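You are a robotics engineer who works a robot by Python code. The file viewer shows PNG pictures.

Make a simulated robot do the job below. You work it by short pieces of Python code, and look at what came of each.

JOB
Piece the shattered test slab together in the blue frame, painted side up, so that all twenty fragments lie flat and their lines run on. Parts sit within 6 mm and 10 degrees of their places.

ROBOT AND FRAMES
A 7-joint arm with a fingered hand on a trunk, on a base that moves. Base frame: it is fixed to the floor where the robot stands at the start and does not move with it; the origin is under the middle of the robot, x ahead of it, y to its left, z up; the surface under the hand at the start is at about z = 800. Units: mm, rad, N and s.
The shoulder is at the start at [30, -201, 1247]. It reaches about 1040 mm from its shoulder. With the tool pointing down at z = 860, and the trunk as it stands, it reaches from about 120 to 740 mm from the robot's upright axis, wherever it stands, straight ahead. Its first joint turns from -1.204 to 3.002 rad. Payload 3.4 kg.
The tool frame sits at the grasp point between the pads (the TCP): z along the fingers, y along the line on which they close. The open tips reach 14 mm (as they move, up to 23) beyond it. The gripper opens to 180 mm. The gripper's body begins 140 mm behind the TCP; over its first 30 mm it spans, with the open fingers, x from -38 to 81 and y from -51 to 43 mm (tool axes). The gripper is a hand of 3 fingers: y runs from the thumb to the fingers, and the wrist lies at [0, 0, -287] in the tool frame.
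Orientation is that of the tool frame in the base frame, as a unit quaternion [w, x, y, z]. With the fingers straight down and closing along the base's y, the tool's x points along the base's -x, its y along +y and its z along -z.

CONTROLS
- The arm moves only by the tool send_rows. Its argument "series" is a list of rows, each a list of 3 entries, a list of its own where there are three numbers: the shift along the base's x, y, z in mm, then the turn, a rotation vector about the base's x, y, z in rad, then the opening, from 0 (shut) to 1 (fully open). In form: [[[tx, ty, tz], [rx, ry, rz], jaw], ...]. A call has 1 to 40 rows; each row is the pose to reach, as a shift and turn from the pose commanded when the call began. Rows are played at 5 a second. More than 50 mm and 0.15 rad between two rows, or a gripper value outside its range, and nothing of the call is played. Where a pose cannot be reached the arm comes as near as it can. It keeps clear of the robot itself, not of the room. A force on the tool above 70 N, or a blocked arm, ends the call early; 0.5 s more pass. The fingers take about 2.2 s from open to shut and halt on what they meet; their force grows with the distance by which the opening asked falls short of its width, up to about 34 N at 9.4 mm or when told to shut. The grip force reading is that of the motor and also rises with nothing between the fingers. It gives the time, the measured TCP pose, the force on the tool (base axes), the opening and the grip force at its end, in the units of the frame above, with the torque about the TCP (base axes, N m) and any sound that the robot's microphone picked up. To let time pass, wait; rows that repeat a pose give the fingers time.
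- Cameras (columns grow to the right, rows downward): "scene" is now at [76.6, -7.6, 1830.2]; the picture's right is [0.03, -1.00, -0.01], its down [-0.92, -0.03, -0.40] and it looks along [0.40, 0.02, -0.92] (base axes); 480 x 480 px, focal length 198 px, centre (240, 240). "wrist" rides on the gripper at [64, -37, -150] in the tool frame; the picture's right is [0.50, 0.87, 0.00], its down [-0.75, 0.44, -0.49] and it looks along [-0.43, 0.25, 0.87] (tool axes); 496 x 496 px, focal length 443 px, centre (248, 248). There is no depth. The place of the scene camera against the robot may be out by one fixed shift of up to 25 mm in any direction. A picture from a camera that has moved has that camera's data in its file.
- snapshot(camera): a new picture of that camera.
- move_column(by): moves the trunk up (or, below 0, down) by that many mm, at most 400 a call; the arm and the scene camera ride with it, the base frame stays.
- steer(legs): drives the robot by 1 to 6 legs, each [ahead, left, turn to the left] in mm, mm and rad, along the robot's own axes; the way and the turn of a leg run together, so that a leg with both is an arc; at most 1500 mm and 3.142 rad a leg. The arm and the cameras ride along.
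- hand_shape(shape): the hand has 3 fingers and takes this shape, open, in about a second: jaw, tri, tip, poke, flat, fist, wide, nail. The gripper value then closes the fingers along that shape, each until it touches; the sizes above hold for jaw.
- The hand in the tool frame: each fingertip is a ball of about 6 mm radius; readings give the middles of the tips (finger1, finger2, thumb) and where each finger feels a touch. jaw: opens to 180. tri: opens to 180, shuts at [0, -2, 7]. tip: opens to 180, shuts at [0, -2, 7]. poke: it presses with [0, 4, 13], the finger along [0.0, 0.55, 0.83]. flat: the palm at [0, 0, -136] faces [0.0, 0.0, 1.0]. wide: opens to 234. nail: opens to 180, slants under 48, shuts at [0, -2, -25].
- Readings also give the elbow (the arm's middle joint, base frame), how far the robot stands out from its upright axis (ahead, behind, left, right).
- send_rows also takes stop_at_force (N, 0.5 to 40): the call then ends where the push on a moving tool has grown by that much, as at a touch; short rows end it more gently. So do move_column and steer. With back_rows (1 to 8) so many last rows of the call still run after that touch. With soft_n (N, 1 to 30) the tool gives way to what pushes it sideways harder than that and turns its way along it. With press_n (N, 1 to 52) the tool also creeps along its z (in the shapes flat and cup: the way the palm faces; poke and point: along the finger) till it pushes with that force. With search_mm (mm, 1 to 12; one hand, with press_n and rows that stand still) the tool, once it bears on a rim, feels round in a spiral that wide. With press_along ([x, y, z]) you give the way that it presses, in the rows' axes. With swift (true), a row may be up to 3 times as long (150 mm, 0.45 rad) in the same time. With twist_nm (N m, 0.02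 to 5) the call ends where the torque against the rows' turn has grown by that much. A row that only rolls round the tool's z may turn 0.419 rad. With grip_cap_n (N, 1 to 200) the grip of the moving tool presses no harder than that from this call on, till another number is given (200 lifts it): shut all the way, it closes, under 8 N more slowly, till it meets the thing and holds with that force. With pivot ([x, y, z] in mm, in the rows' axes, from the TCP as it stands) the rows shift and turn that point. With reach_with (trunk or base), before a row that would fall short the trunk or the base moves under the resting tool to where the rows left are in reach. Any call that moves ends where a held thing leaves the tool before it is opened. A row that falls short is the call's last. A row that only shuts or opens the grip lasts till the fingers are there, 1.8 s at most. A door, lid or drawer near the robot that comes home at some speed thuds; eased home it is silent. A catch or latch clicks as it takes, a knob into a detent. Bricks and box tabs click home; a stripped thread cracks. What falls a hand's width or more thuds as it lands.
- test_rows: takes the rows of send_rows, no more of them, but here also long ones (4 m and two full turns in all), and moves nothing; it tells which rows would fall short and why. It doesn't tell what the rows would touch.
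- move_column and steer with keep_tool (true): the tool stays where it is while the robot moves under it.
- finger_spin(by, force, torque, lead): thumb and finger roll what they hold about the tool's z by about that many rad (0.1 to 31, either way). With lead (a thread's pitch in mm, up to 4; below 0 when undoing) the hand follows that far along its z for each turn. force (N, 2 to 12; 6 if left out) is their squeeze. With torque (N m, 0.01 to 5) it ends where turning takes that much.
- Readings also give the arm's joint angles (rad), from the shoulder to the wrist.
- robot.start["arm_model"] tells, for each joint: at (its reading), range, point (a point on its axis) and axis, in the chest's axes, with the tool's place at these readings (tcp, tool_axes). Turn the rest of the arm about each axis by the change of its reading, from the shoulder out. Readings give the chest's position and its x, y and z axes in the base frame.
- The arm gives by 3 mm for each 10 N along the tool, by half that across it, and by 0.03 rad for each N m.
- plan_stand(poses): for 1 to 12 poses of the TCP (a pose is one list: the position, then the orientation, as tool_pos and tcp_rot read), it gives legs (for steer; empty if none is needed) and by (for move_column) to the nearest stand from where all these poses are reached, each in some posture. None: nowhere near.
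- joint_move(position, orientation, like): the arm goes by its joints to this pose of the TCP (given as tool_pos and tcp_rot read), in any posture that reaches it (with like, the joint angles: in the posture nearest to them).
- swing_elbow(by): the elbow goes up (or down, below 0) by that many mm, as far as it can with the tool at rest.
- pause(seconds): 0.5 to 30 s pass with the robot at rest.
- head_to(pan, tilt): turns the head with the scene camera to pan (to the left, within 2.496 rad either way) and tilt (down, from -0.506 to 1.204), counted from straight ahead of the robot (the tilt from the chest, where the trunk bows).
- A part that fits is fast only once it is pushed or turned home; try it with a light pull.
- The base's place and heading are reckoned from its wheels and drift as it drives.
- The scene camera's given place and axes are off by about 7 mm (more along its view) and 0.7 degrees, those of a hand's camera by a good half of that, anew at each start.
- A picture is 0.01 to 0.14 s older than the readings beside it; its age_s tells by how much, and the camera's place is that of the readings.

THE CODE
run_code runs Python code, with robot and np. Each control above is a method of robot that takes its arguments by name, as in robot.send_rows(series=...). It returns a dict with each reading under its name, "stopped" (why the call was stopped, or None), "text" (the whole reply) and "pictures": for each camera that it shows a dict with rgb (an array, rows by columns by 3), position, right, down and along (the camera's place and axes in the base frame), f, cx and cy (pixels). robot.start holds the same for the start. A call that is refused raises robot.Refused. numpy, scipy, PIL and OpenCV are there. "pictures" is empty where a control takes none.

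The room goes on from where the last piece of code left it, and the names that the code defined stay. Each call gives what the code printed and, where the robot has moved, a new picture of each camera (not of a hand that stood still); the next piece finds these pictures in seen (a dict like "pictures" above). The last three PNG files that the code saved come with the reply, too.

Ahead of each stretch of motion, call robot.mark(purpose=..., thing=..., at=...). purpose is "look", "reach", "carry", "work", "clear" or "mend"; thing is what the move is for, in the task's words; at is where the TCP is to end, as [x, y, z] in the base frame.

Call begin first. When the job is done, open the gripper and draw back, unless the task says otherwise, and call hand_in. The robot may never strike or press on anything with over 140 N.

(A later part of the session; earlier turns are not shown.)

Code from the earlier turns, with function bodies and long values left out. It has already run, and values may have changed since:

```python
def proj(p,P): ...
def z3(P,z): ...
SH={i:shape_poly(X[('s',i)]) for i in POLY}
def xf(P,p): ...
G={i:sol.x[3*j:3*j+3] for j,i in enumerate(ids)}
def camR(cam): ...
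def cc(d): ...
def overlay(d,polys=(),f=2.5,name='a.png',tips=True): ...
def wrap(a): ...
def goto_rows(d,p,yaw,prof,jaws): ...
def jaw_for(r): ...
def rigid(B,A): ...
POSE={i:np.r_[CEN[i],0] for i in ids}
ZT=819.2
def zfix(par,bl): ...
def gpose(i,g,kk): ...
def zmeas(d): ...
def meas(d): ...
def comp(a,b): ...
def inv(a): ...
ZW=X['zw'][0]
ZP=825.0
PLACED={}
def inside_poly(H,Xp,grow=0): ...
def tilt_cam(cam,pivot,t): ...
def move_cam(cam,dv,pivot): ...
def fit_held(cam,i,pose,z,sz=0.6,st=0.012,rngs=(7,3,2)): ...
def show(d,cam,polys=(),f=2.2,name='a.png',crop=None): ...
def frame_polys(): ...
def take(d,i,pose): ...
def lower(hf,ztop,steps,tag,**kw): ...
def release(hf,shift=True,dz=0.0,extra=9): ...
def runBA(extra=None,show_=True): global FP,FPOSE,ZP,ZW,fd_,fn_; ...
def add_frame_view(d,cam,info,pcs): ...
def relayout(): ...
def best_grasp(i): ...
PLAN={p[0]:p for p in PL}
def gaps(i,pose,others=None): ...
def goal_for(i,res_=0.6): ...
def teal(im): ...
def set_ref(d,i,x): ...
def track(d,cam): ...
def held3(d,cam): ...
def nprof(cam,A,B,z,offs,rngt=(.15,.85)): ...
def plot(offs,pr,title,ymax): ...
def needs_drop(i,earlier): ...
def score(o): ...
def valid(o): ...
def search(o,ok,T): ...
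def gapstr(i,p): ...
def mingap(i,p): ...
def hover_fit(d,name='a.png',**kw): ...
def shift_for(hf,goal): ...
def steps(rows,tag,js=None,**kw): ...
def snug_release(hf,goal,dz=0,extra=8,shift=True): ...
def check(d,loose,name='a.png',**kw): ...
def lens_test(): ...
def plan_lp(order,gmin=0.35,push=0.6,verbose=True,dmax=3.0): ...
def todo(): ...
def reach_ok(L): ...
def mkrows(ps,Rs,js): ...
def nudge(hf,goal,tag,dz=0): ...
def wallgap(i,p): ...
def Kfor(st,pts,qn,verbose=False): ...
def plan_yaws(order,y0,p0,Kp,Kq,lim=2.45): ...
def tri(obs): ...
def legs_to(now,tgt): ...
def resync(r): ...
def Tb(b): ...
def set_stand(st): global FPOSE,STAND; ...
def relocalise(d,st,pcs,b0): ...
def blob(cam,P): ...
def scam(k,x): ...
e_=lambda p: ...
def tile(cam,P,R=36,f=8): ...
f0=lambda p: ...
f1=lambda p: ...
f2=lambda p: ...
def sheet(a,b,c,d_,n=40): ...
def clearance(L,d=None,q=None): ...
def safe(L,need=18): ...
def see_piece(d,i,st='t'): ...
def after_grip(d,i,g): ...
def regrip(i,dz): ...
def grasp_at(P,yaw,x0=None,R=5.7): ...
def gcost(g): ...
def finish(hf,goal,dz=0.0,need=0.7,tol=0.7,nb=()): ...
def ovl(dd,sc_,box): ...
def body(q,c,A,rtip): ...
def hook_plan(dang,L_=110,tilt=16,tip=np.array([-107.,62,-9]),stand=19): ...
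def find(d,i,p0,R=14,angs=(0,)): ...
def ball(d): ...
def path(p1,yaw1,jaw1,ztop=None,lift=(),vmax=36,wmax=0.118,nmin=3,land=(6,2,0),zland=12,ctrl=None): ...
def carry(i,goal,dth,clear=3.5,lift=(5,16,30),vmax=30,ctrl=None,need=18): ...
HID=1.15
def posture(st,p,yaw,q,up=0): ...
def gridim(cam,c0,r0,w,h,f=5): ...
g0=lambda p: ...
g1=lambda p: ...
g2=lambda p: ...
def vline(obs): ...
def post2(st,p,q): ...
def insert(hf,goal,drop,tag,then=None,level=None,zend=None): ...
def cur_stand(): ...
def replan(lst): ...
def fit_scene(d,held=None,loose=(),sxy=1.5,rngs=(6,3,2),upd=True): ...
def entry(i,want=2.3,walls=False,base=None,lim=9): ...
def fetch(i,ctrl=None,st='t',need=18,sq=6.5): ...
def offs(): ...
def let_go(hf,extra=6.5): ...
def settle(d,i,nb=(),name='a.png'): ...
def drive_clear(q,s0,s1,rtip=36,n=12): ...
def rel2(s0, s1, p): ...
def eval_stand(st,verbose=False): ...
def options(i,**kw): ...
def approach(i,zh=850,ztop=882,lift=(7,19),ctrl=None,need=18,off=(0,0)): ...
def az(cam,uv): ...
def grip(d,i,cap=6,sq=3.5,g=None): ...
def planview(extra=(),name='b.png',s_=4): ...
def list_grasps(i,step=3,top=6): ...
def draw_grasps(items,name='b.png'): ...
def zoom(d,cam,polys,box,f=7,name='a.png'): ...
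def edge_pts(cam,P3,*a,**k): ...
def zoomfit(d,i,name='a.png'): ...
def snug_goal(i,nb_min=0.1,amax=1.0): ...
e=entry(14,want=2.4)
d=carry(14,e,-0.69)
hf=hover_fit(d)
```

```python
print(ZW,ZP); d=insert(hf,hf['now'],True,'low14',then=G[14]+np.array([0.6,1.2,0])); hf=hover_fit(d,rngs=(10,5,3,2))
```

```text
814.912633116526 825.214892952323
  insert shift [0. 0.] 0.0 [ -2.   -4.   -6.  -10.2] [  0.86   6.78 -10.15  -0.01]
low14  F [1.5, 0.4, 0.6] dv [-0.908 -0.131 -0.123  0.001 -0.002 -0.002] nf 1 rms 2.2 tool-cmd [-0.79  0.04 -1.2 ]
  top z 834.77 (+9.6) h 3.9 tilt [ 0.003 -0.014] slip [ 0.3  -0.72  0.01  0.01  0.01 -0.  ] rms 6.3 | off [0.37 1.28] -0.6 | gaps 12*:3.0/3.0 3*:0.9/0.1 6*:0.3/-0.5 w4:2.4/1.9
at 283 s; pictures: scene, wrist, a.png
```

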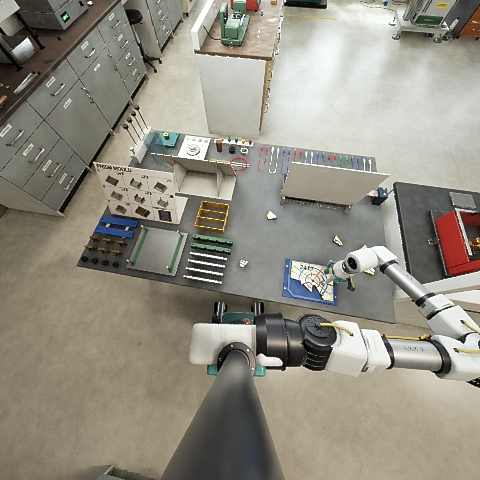

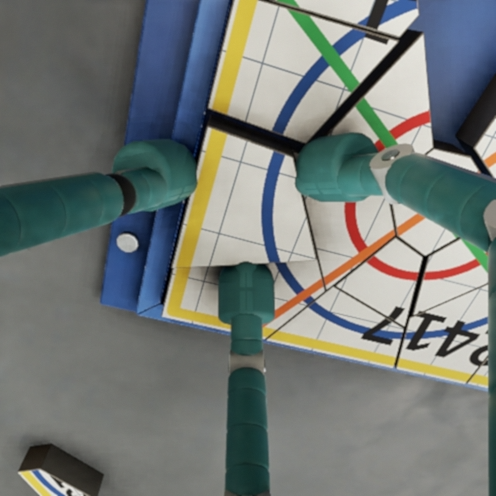

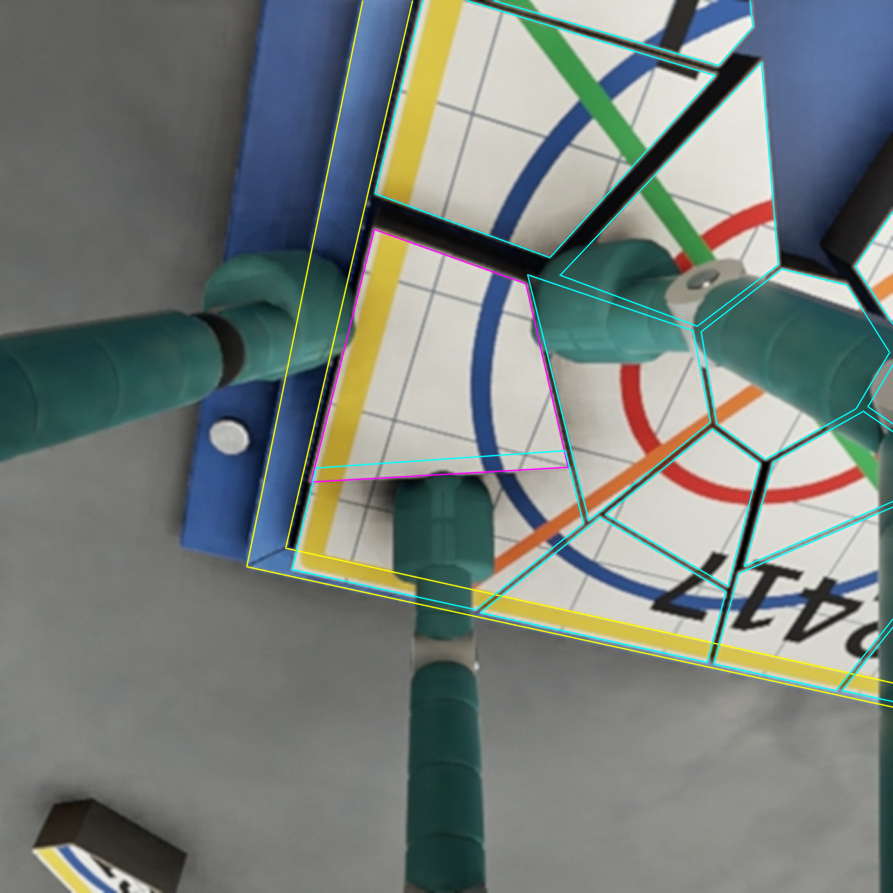

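```python
d=let_go(hf); _=settle(d,14,nb=[6,12,3]); options(11); list_grasps(11)
```

```text
drop shift [ 0.18 -0.65] 0.7
rel14 F [-0.14, -0.32, -0.09] gap 51.5 dv [-0.923 -0.03  -0.169  0.002 -0.002 -0.002] nf 1 {'F': 1.7, 20: 0.7, 5: 0.5, 7: 0.6, 3: 0.5, 1: 0.2, 18: 0.7, 16: 0.2, 6: 0.6, 10: 0.7, 15: 0.1, 9: 0.2, 12: 0.6, 14: 0.3} tool-cmd [-0.79  0.4  -1.17]
   14 off [0.57 0.64] 0.1 gaps 12*:3.0/3.4 3*:0.6/0.7 6*:0.8/1.1 w4:1.4/1.6 | z -0.09 tilt [ 0.003 -0.004]
   6 off [0.92 1.05] -0.3 gaps 10*:0.1/0.1 9*:0.0/0.5 16*:0.7/0.4 3*:0.4/0.3 14*:1.1/0.8 5*:0.4/0.4 12*:3.2/3.2 | z -0.26 tilt [-0.009 -0.003]
   12 off [-1.85 -0.15] -0.6 gaps 1*:0.6/-0.0 14*:3.4/3.0 9*:3.1/3.6 6*:3.2/3.2 w4:0.9/0.6 | z +0.05 tilt [-0.004  0.02 ]
   3 off [0.35 1.05] -0.1 gaps 14*:0.7/0.6 5*:0.4/0.4 6*:0.3/0.4 w4:2.0/1.9 w0:0.7/0.5 | z -0.01 tilt [-0.007  0.002]
{20: (0.8, 0.5, 0.0), 5: (0.9, 0.4, -0.1), 7: (0.5, -0.0, -0.2), 3: (0.3, 1.1, -0.1), 2: (0.9, 1.2, 0.1), 1: (-1.3, -0.9, -0.0), 17: (0.9, 1.1, 0.0), 18: (0.6, 1.3, 0.1), 16: (1.4, 0.5, 0.2), 6: (0.9, 1.0, -0.3), 10: (1.7, 0.8, -0.4), 15: (-1.2, -1.2, 0.9), 9: (1.6, 1.3, -1.3), 12: (-1.9, -0.1, -0.6), 14: (0.6, 0.6, 0.1)}
11 -2 -3.72 36 {'post': (113, 'block', 22)} j7 2.09 j4 1.32 dth 2.75
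11 -1 -1.63 18 {'post': (70, 'forearm', 12)} j7 2.88 j4 0.93 dth 2.75
11 0 0.47 14 {'post': (70, 'forearm', 9)} j7 0.78 j4 0.93 dth 2.75
11 1 2.56 31 {'post': (70, 'forearm', 24)} j7 -1.31 j4 0.93 dth 2.75
11 15 r 23.5 vm 15.3 ang 28 w 0.22 [1 3 2] mu 0.3 0.61 [0.92 1.   0.52] 1.33
11 18 r 23.3 vm 16.8 ang 25 w 0.22 [1 3 2] mu 0.2 0.52 [0.92 1.   0.52] 0.91
11 21 r 23.2 vm 18.4 ang 22 w 0.21 [1 3 2] mu 0.2 0.44 [0.92 1.   0.52] 0.86
11 24 r 23.1 vm 20.0 ang 19 w 0.21 [1 3 2] mu 0.1 0.36 [0.92 1.   0.52] 0.51
11 27 r 23.1 vm 21.5 ang 16 w 0.21 [1 3 2] mu 0.02 0.28 [0.92 1.   0.52] 0.23
11 30 r 23.1 vm 21.7 ang 16 w 0.2 [1 3 2] mu 0.1 0.31 [0.92 1.   0.52] 0.49
11 33 r 23.2 vm 20.1 ang 19 w 0.2 [1 3 2] mu 0.2 0.39 [0.92 1.   0.52] 0.83
11 36 r 23.4 vm 18.5 ang 22 w 0.19 [1 3 2] mu 0.3 0.47 [0.92 1.   0.52] 1.18
11 39 r 23.7 vm 16.9 ang 25 w 0.18 [1 3 2] mu 0.4 0.55 [0.92 1.   0.52] 1.53
11 42 r 24.0 vm 15.3 ang 28 w 0.18 [1 3 2] mu 0.4 0.64 [0.92 1.   0.52] 1.65
at 284 s; pictures: scene, wrist, a.png
```

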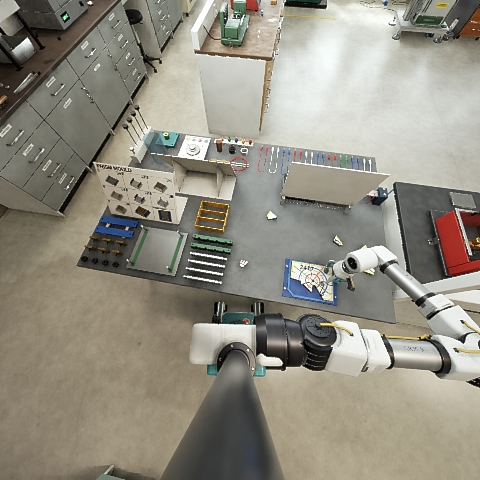

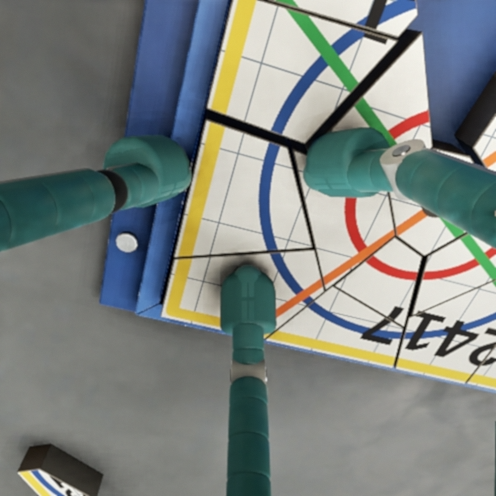

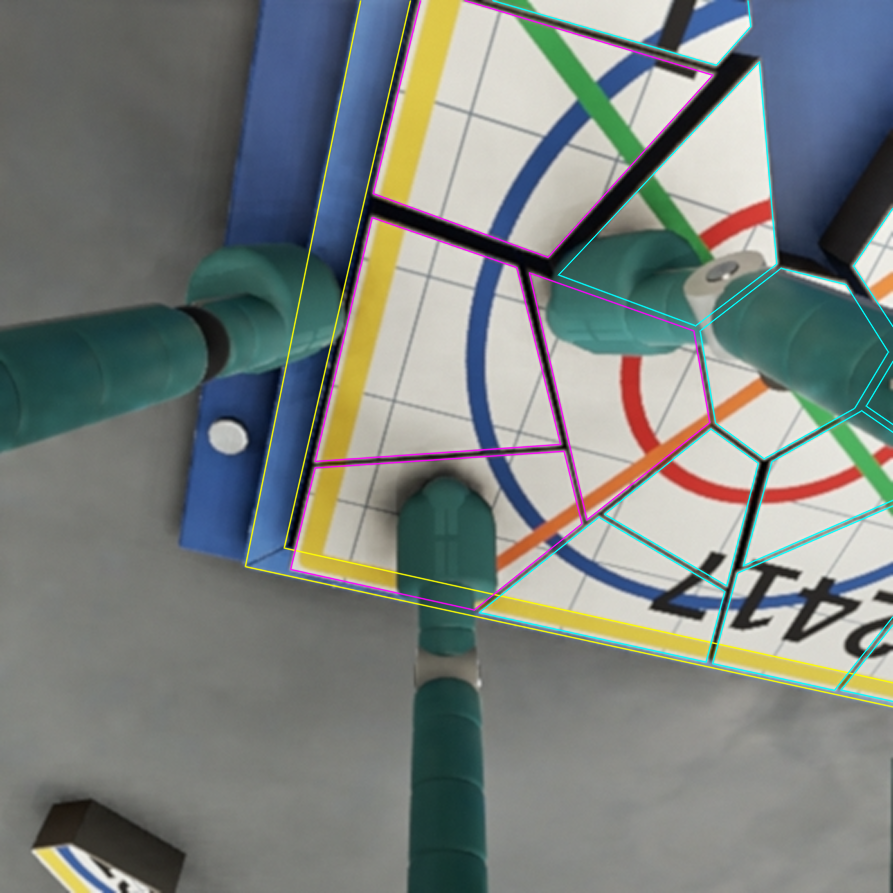

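```python
PLAN[11]=(11,0,0.47,2.75); d=fetch(11); zoomfit(d,11,'b.png')
```

```text
clearance {'post': (70, 'forearm', 9)} q [ 1.06  1.37 -1.19  0.96 -1.57  1.39  0.79] [ 358. -222. 1202.]
pre 11 None q [1.094, 1.379, -1.225, 0.998, -1.574, 1.393, 0.822] elbow [360.3, -224.0, 1207.6] meas-cmd [ 0.8 -0.2 -1.4]
seen 11 0.89 [ 0.428 -0.033  0.001] [-0.4  0.1 -0.2 -0.1 -0.1 -0.2 -0.1 -0.3]
gap, margin [1.896  2.0933] rms 0.2
  v [-0.229 -0.074  0.241  0.     0.001 -0.   ] res 0.12
grip: gap 33.7 want 34.0 gf 7.6 touch [[15.3, 10.6, 6.6], [-14.8, 10.0, 7.1], [-0.2, -16.2, 6.0]] F [0.04, -0.04, 0.05] meas-cmd [-1.  -0.1 -1.6]
  moved [-2.178  1.783  0.011] tilt [-0.003 -0.005] h vis 2.61 h read 2.8 res 0.2
at 290 s; pictures: scene, wrist, b.png
```

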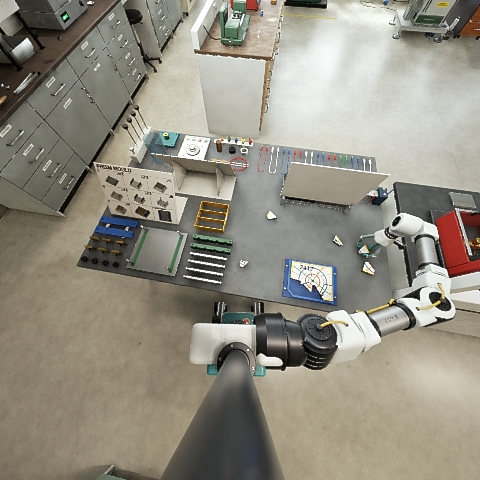

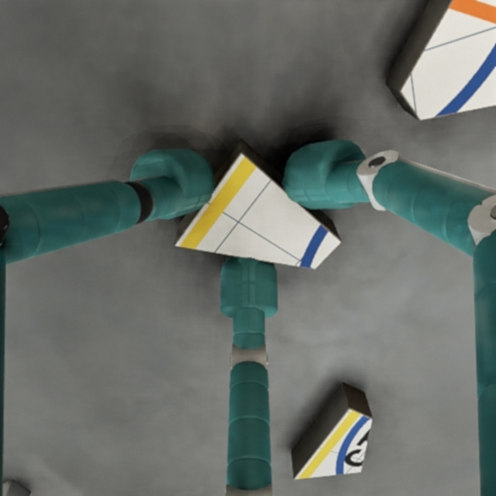

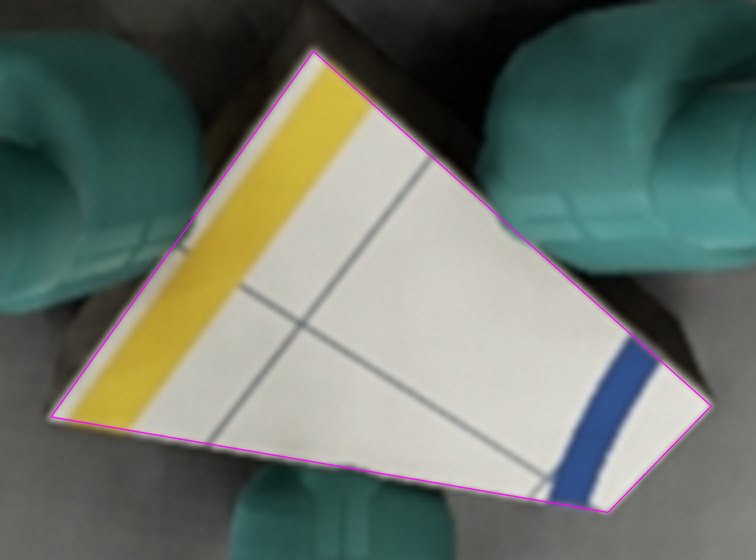

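```python
e=entry(11,want=2.6); d=carry(11,e,2.75); hf=hover_fit(d,loose=[17,2])
```

```text
entry 11 (np.float64(-1.0), np.float64(3.5)) 2*:3.0/2.9 17*:3.1/3.1 w1:-2.6/-2.6
  clearance {'post': (69, 'forearm', 2)} q [ 0.98  1.45 -1.29  2.38 -1.87  1.39 -0.57] [ 331. -235. 1208.]
hov 11 None q [0.991, 1.443, -1.293, 2.391, -1.873, 1.401, -0.55] gf 7.7 gap 34.4
hov11  F [0.6, -0.4, -1.4] dv [ 1.361 -0.814 -0.732  0.     0.001  0.   ] nf 4 rms 1.5 tool-cmd [-0.41  0.75 -0.13]
  top z 846.81 (+21.6) h 2.3 tilt [ 0.003 -0.005] slip [ 0.33 -0.02  0.36 -0.    0.   -0.01] rms 3.6 | off [-0.98  2.91] -1.0 | gaps 2*:3.4/2.4 17*:2.6/2.3 w1:-1.7/-2.5
at 297 s; pictures: scene, wrist, a.png
```

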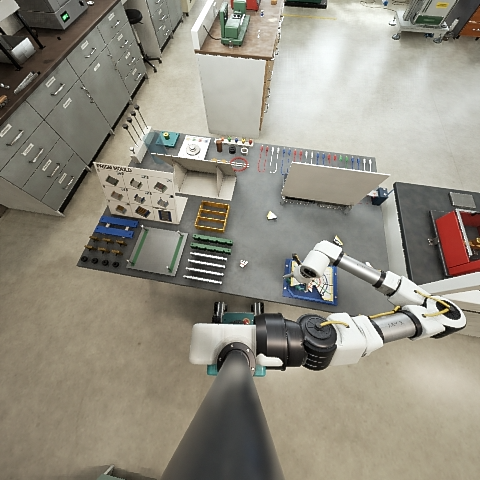

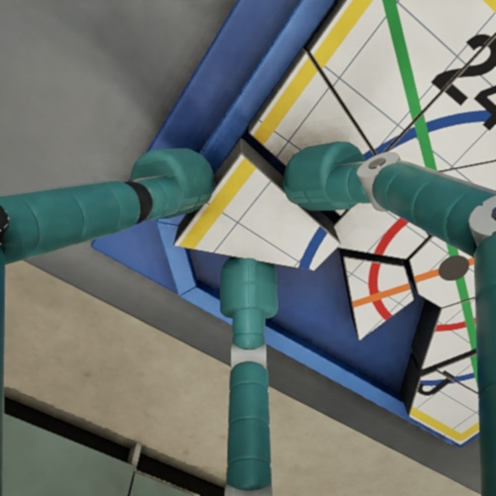

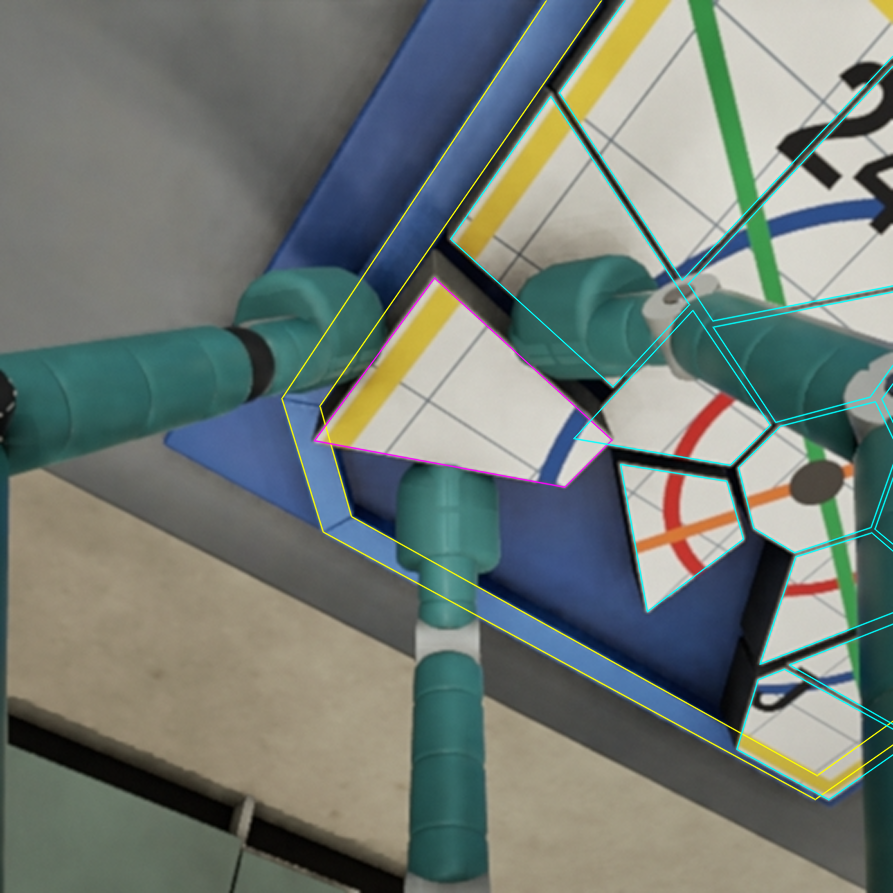

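```python
g=G[11]+np.array([1.2,-0.7,0]); print(gapstr(11,g))
d=insert(hf,hf['now'],True,'low11',then=g); hf=hover_fit(d,loose=[17,2],rngs=(10,5,3,2)); offs()
```

```text
2*:0.2/0.2 17*:-1.0/-1.0 w1:1.6/1.6
  insert shift [-0. -0.] 0.0 [-3.3 -5.3 -7.3 -9.9] [ 1.95 -3.68 -9.87  0.02]
low11  F [0.2, 0.6, -1.9] dv [-0.098 -1.012 -0.795 -0.001  0.001  0.   ] nf 4 rms 1.1 tool-cmd [-0.42  1.56 -0.75]
  top z 836.03 (+10.8) h 2.6 tilt [-0.004  0.021] slip [ 0.43 -0.24  0.07  0.02  0.02 -0.01] rms 3.6 | off [ 1.28 -0.11] 0.3 | gaps 2*:0.0/0.3 17*:-0.3/-0.3 w1:0.9/1.2
{20: (0.9, 0.5, 0.0), 5: (1.0, 0.4, -0.1), 7: (0.4, -0.1, -0.2), 3: (0.4, 1.0, -0.1), 2: (0.8, 1.0, -0.0), 1: (-1.4, -0.9, -0.0), 17: (1.0, 1.0, 0.2), 18: (0.6, 1.3, -0.1), 16: (1.4, 0.5, 0.2), 6: (0.9, 1.0, -0.3), 10: (1.7, 0.8, -0.4), 15: (-1.1, -1.0, 0.8), 9: (1.6, 1.3, -1.3), 12: (-1.9, -0.2, -0.6), 14: (0.6, 0.6, 0.1)}
at 299 s; pictures: scene, wrist, a.png
```

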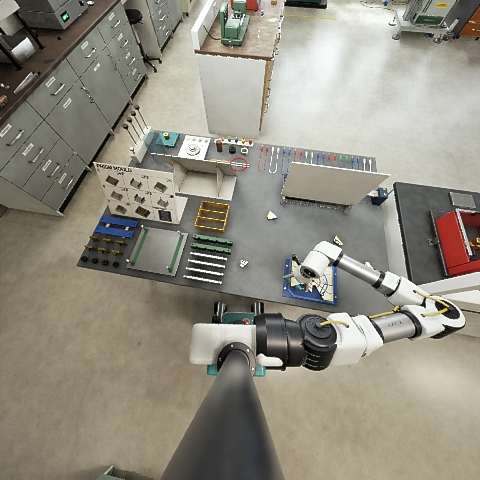

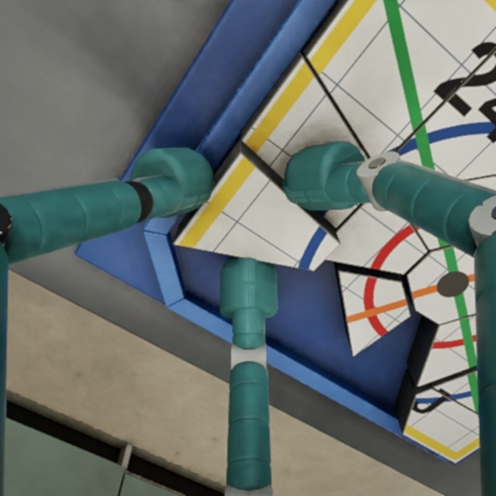

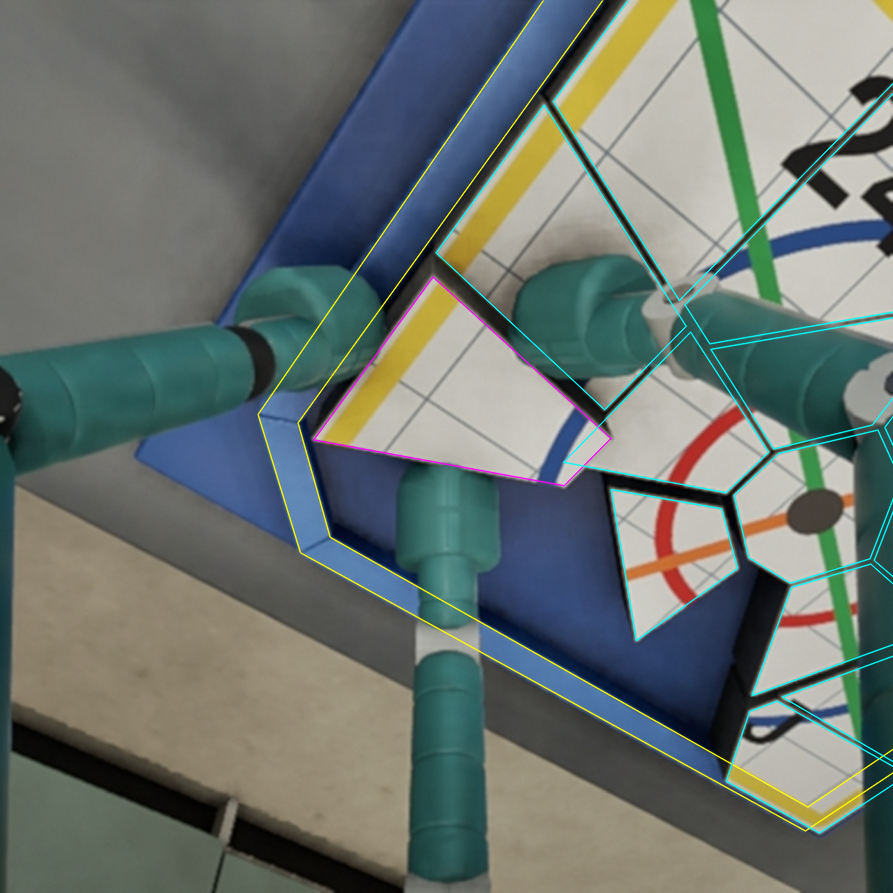

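```python
d=nudge(hf,G[11]+np.array([1.1,-1.2,0.004]),'snug11'); hf=hover_fit(d,loose=[17,2,10]); offs()
```

```text
nudge [-0.22 -1.08] -0.001
snug11  F [0.5, 0.1, -1.2] dv [ 0.112 -0.672  0.16  -0.001  0.001 -0.   ] nf 4 rms 1.0 tool-cmd [-0.05  1.51 -0.22]
  top z 836.57 (+11.4) h 2.6 tilt [-0.     0.019] slip [ 0.48 -0.25  0.08  0.02  0.02 -0.01] rms 3.4 | off [ 1.36 -1.18] 0.2 | gaps 2*:-0.1/0.0 17*:-0.3/-0.4 w1:2.0/2.2
{20: (0.9, 0.5, 0.0), 5: (1.0, 0.4, -0.1), 7: (0.4, -0.0, -0.2), 3: (0.4, 1.0, -0.1), 2: (0.9, 1.0, 0.0), 1: (-1.4, -0.9, -0.0), 17: (0.8, 0.1, 0.5), 18: (0.7, 1.3, -0.2), 16: (1.4, 0.5, 0.2), 6: (0.9, 1.0, -0.3), 10: (1.8, 0.7, -0.0), 15: (-1.1, -0.9, 0.8), 9: (1.6, 1.3, -1.3), 12: (-1.9, -0.2, -0.6), 14: (0.6, 0.6, 0.1)}
at 300 s; pictures: scene, wrist, a.png
```

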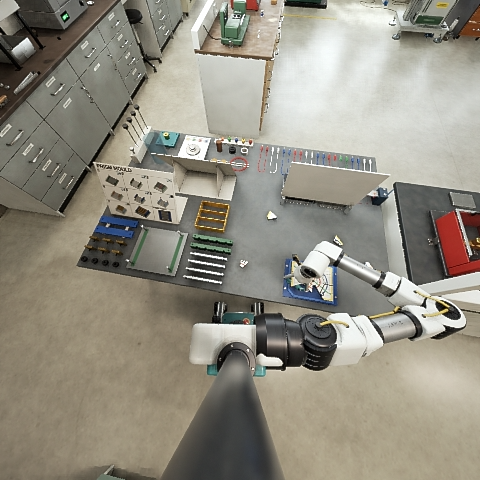

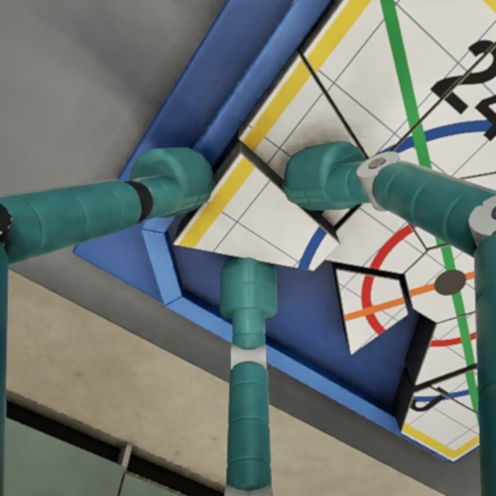

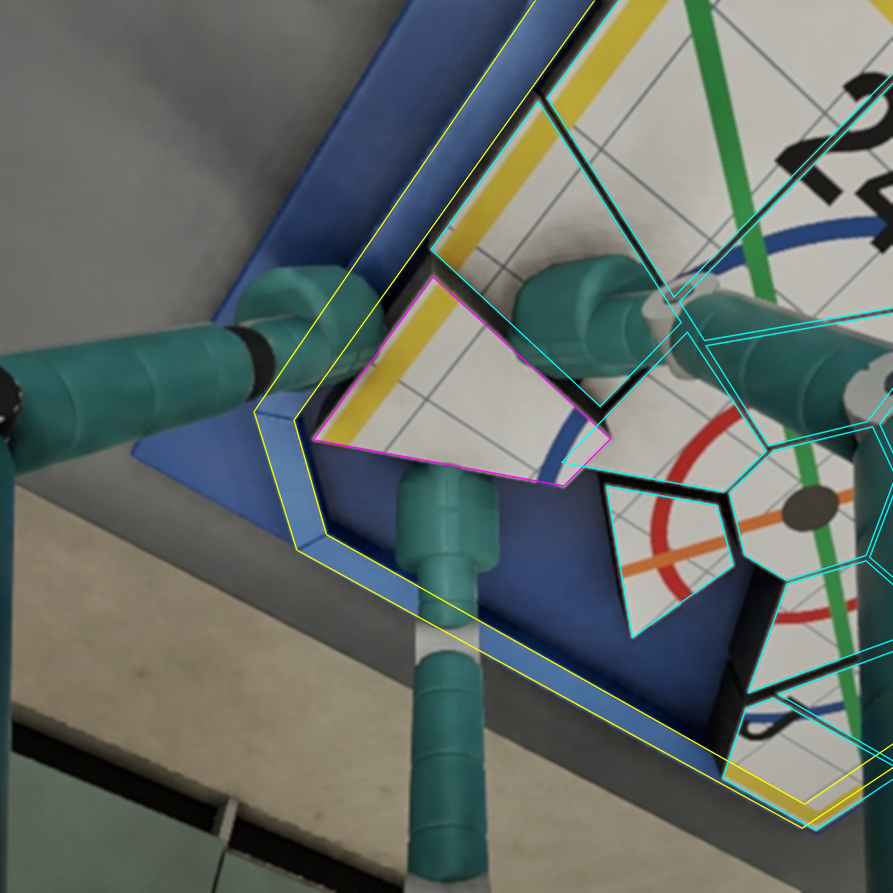

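```python
d=let_go(hf); _=settle(d,11,nb=[17,2]); options(19); options(13); planview()
```

```text
drop shift [-0.79  1.07] 2.1
rel11 F [0.17, 0.21, -0.27] gap 40.0 dv [ 0.206 -0.672  0.18  -0.001  0.    -0.   ] nf 4 {'F': 0.4, 20: 0.2, 7: 0.2, 2: 0.3, 1: 0.7, 17: 0.6, 18: 0.4, 10: 1.6, 15: 0.6, 9: 2.1, 12: 0.3, 11: 0.2} tool-cmd [-0.24  1.21 -0.29]
   11 off [ 0.6  -0.12] 2.3 gaps 2*:0.2/2.1 17*:0.9/1.3 w1:0.3/2.1 | z -0.06 tilt [-0.002  0.001]
   17 off [ 0.65 -0.04] 0.8 gaps 10*:-0.0/0.1 15*:2.9/2.9 18*:0.0/0.7 2*:1.3/1.6 11*:1.3/0.9 20*:1.0/1.0 | z +0.12 tilt [0.009 0.008]
   2 off [1.25 0.8 ] 0.2 gaps 7*:0.0/0.3 11*:2.1/0.2 17*:1.6/1.3 20*:0.4/0.4 w1:0.0/0.2 | z -0.01 tilt [-0.003 -0.005]
{20: (0.9, 0.5, 0.0), 5: (1.0, 0.4, -0.1), 7: (0.4, -0.0, -0.2), 3: (0.4, 1.0, -0.1), 2: (1.2, 0.8, 0.2), 1: (-1.4, -0.9, -0.0), 17: (0.7, -0.0, 0.8), 18: (0.7, 1.3, -0.2), 16: (1.4, 0.5, 0.2), 6: (0.9, 1.0, -0.3), 10: (1.8, 0.7, -0.0), 15: (-1.1, -0.9, 0.8), 9: (1.6, 1.3, -1.3), 12: (-1.9, -0.2, -0.6), 14: (0.6, 0.6, 0.1), 11: (0.6, -0.1, 2.3)}
19 -1 -0.79 40 {} j7 2.95 j4 2.18 dth -2.65
19 0 1.3 23 {} j7 1.7 j4 1.99 dth -2.65
19 1 3.4 14 {} j7 -0.35 j4 1.98 dth -2.65
19 2 5.49 26 {} j7 -2.41 j4 1.98 dth -2.65
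13 0 0.47 30 {'post': (26, 'block', 29), 'counter': (111, 'finger', 29)} j7 0.83 j4 1.29 dth 0.24
13 1 2.56 18 {'post': (26, 'block', 16), 'counter': (111, 'finger', 17)} j7 -1.26 j4 1.29 dth 0.24
13 2 4.65 19 {'post': (73, 'block', 12)} j7 -2.95 j4 1.52 dth 0.24
13 3 6.75 36 {'post': (45, 'camera', 30), 'counter': (111, 'finger', 34)} j7 -2.95 j4 1.4 dth 0.24
at 301 s; pictures: scene, wrist, a.png, b.png
```

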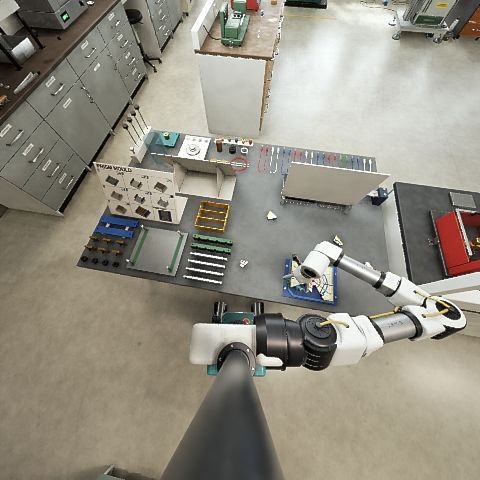

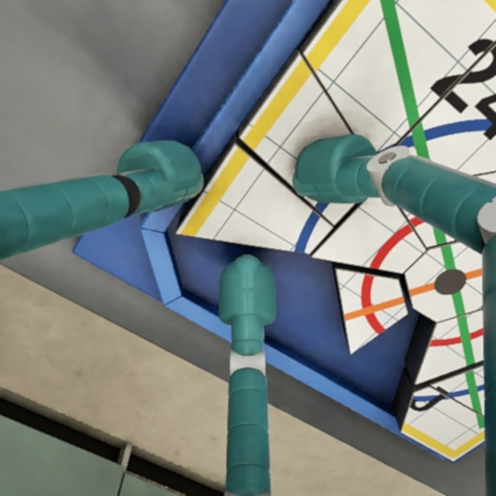

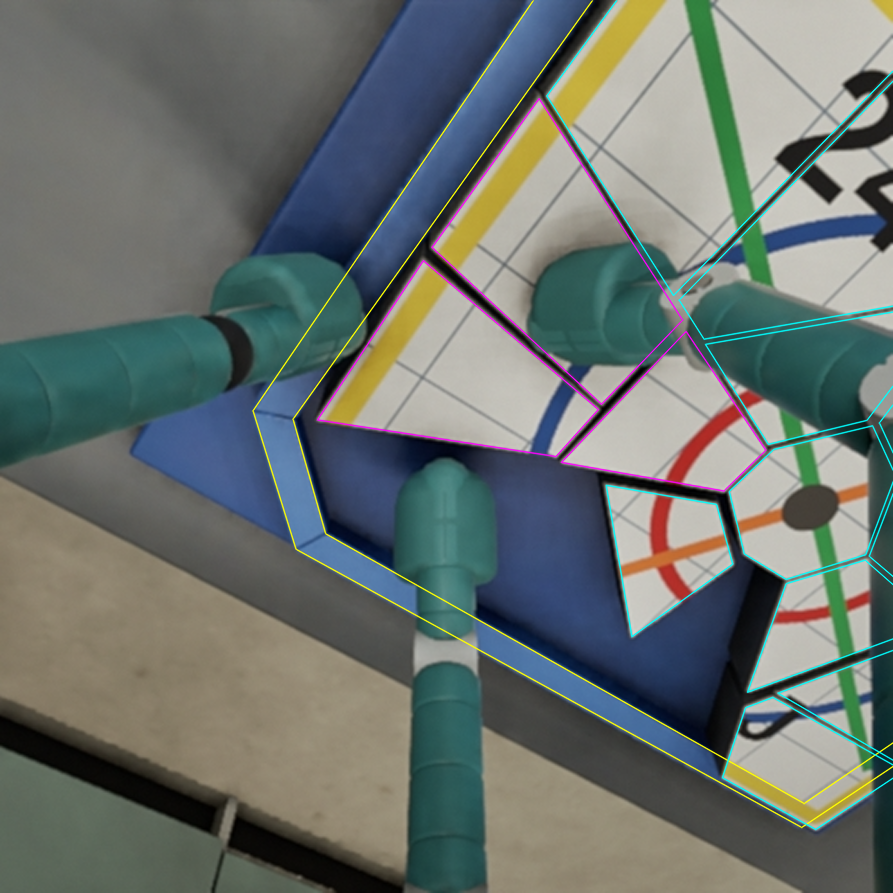

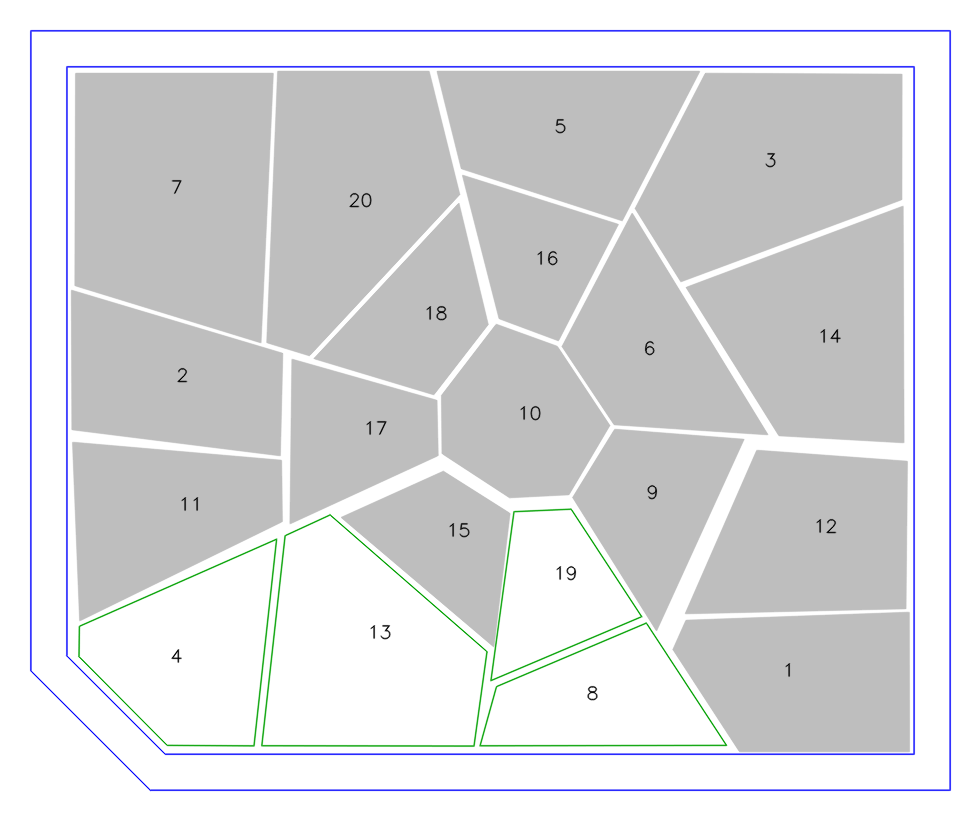

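```python
PLAN[19]=(19,1,3.4,-2.65); d=fetch(19); zoomfit(d,19,'b.png')
```

```text
clearance {} q [ 1.14  0.55 -1.34  2.01 -1.94  1.71 -0.33] [ 548.   -4. 1098.]
pre 19 None q [1.141, 0.543, -1.347, 2.019, -1.95, 1.717, -0.311] elbow [551.7, 1.4, 1097.4] meas-cmd [ 0.7  0.9 -0.2]
seen 19 0.67 [ 0.806  1.393 -0.002] [ 0.3  0.1  0.1 -0.   0.   0.2 -0.  -0. ]
gap, margin [1.8836 2.1021] rms 0.21
  v [-0.234 -0.497 -0.211 -0.002  0.     0.   ] res 0.11
grip: gap 27.3 want 27.7 gf 8.5 touch [[11.8, 8.0, 7.4], [-13.5, 7.7, 6.8], [-0.7, -13.9, 7.4]] F [0.11, -0.31, 0.2] meas-cmd [ 0.5  0.8 -1.3]
  moved [-0.723 -1.255 -0.009] tilt [0.006 0.   ] h vis 2.16 h read 2.08 res 0.3
at 306 s; pictures: scene, wrist, b.png
```

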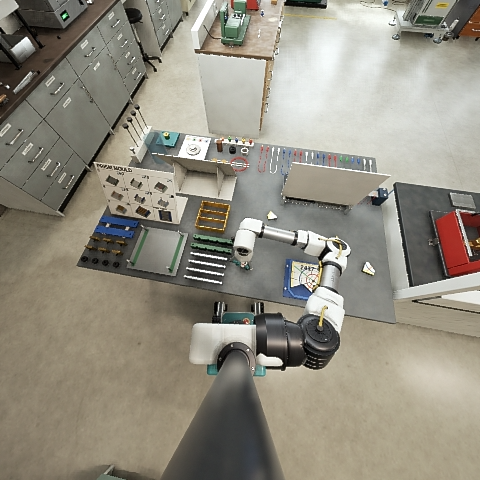

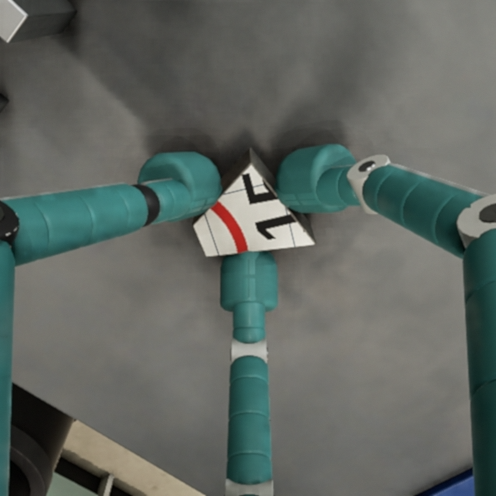

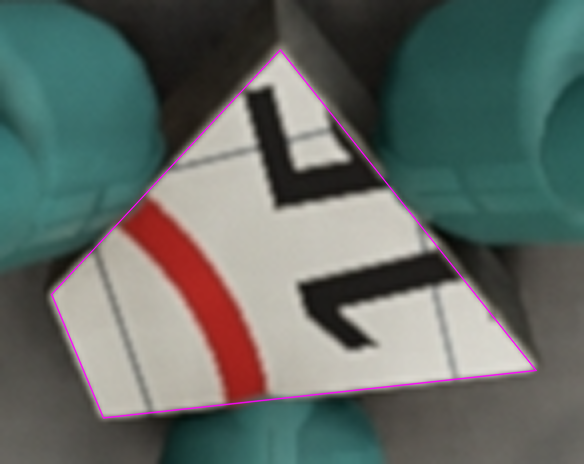

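```python
e=entry(19,want=2.4,lim=12); d=carry(19,e,-2.65); hf=hover_fit(d,loose=[15,9])
```

```text
entry 19 (np.float64(-8.0), np.float64(-2.5)) 10*:10.7/10.7 15*:3.1/2.7 9*:2.4/3.0
  clearance {} q [ 0.75  1.86 -1.24  2.32 -1.76  1.05  1.47] [ 220. -241. 1316.]
hov 19 None q [0.77, 1.84, -1.234, 2.335, -1.766, 1.094, 1.51] gf 7.4 gap 27.2
hov19  F [0.3, -0.8, -0.6] dv [ 0.493  0.84  -0.29   0.003 -0.002 -0.002] nf 5 rms 2.6 tool-cmd [-0.44  0.11 -0.78]
  top z 845.33 (+20.1) h 2.5 tilt [-0.008 -0.027] slip [-0.35  0.14 -0.38 -0.02  0.02 -0.01] rms 5.5 | off [-7.06 -3.41] -1.0 | gaps 10*:9.7/9.6 15*:4.4/3.6 9*:1.2/1.4
at 312 s; pictures: scene, wrist, a.png
```

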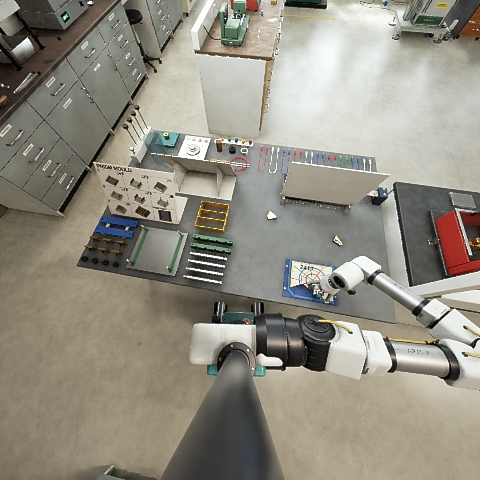

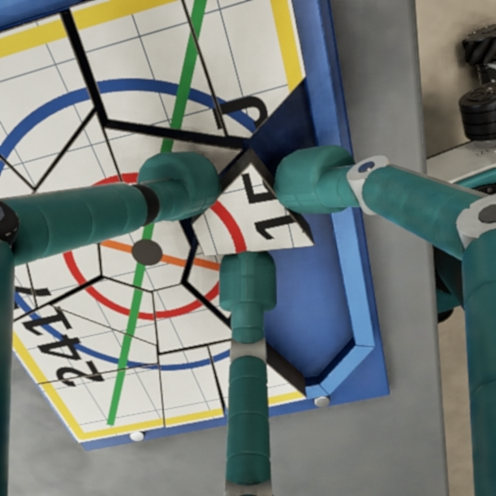

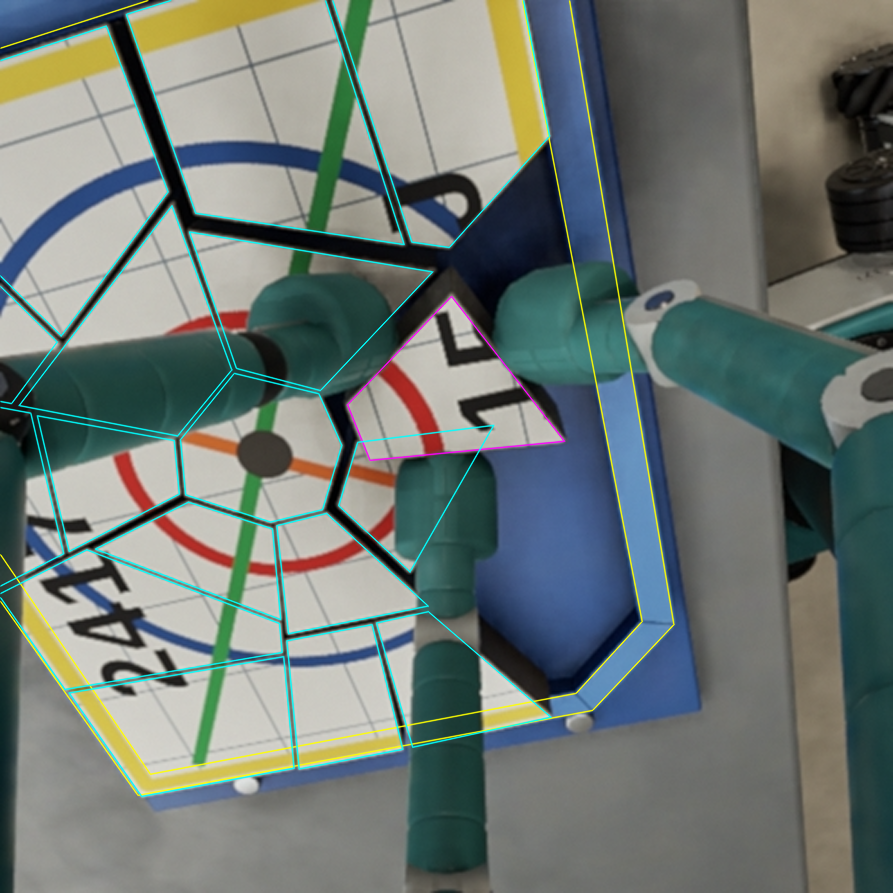

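```python
g=G[19]+np.array([2.0,0.5,0]); print(gapstr(19,g))
d=insert(hf,G[19]+np.array([-7.8,-2.2,0]),True,'low19',then=g); hf=hover_fit(d,loose=[15,9],rngs=(10,5,3,2)); offs()
```

```text
10*:0.5/0.5 15*:-0.9/-1.3 9*:-0.6/0.1
  insert shift [-0.63  1.22] 0.017 [ 0.  -0.3 -1.8 -3.8 -5.8 -8.6] [ 9.27  3.51 -8.64  0.02]
low19  F [-0.8, -0.1, -0.3] dv [-0.888  0.613 -0.384  0.002 -0.001 -0.001] nf 5 rms 1.1 tool-cmd [ 0.1   0.34 -0.21]
  top z 837.23 (+12.0) h 2.6 tilt [-0.005 -0.026] slip [-0.36  0.07 -0.4  -0.02  0.02 -0.01] rms 6.4 | off [2.46 0.77] 0.0 | gaps 10*:0.0/-0.0 15*:-0.8/-0.5 9*:0.5/0.6
{20: (0.7, 0.5, 0.0), 5: (1.0, 0.3, -0.1), 7: (0.4, 0.0, -0.2), 3: (0.4, 0.9, -0.1), 2: (1.3, 0.7, 0.1), 1: (-1.4, -0.9, -0.0), 17: (0.7, 0.0, 0.7), 18: (0.7, 1.4, 0.0), 16: (1.5, 0.5, 0.2), 6: (1.2, 0.9, -0.3), 10: (1.8, 0.5, 0.1), 15: (-1.0, -0.2, -0.5), 9: (1.9, 0.7, -0.3), 12: (-1.8, -0.2, -0.6), 14: (0.6, 0.6, 0.1), 11: (0.7, -0.0, 2.3)}
at 315 s; pictures: scene, wrist, a.png
```

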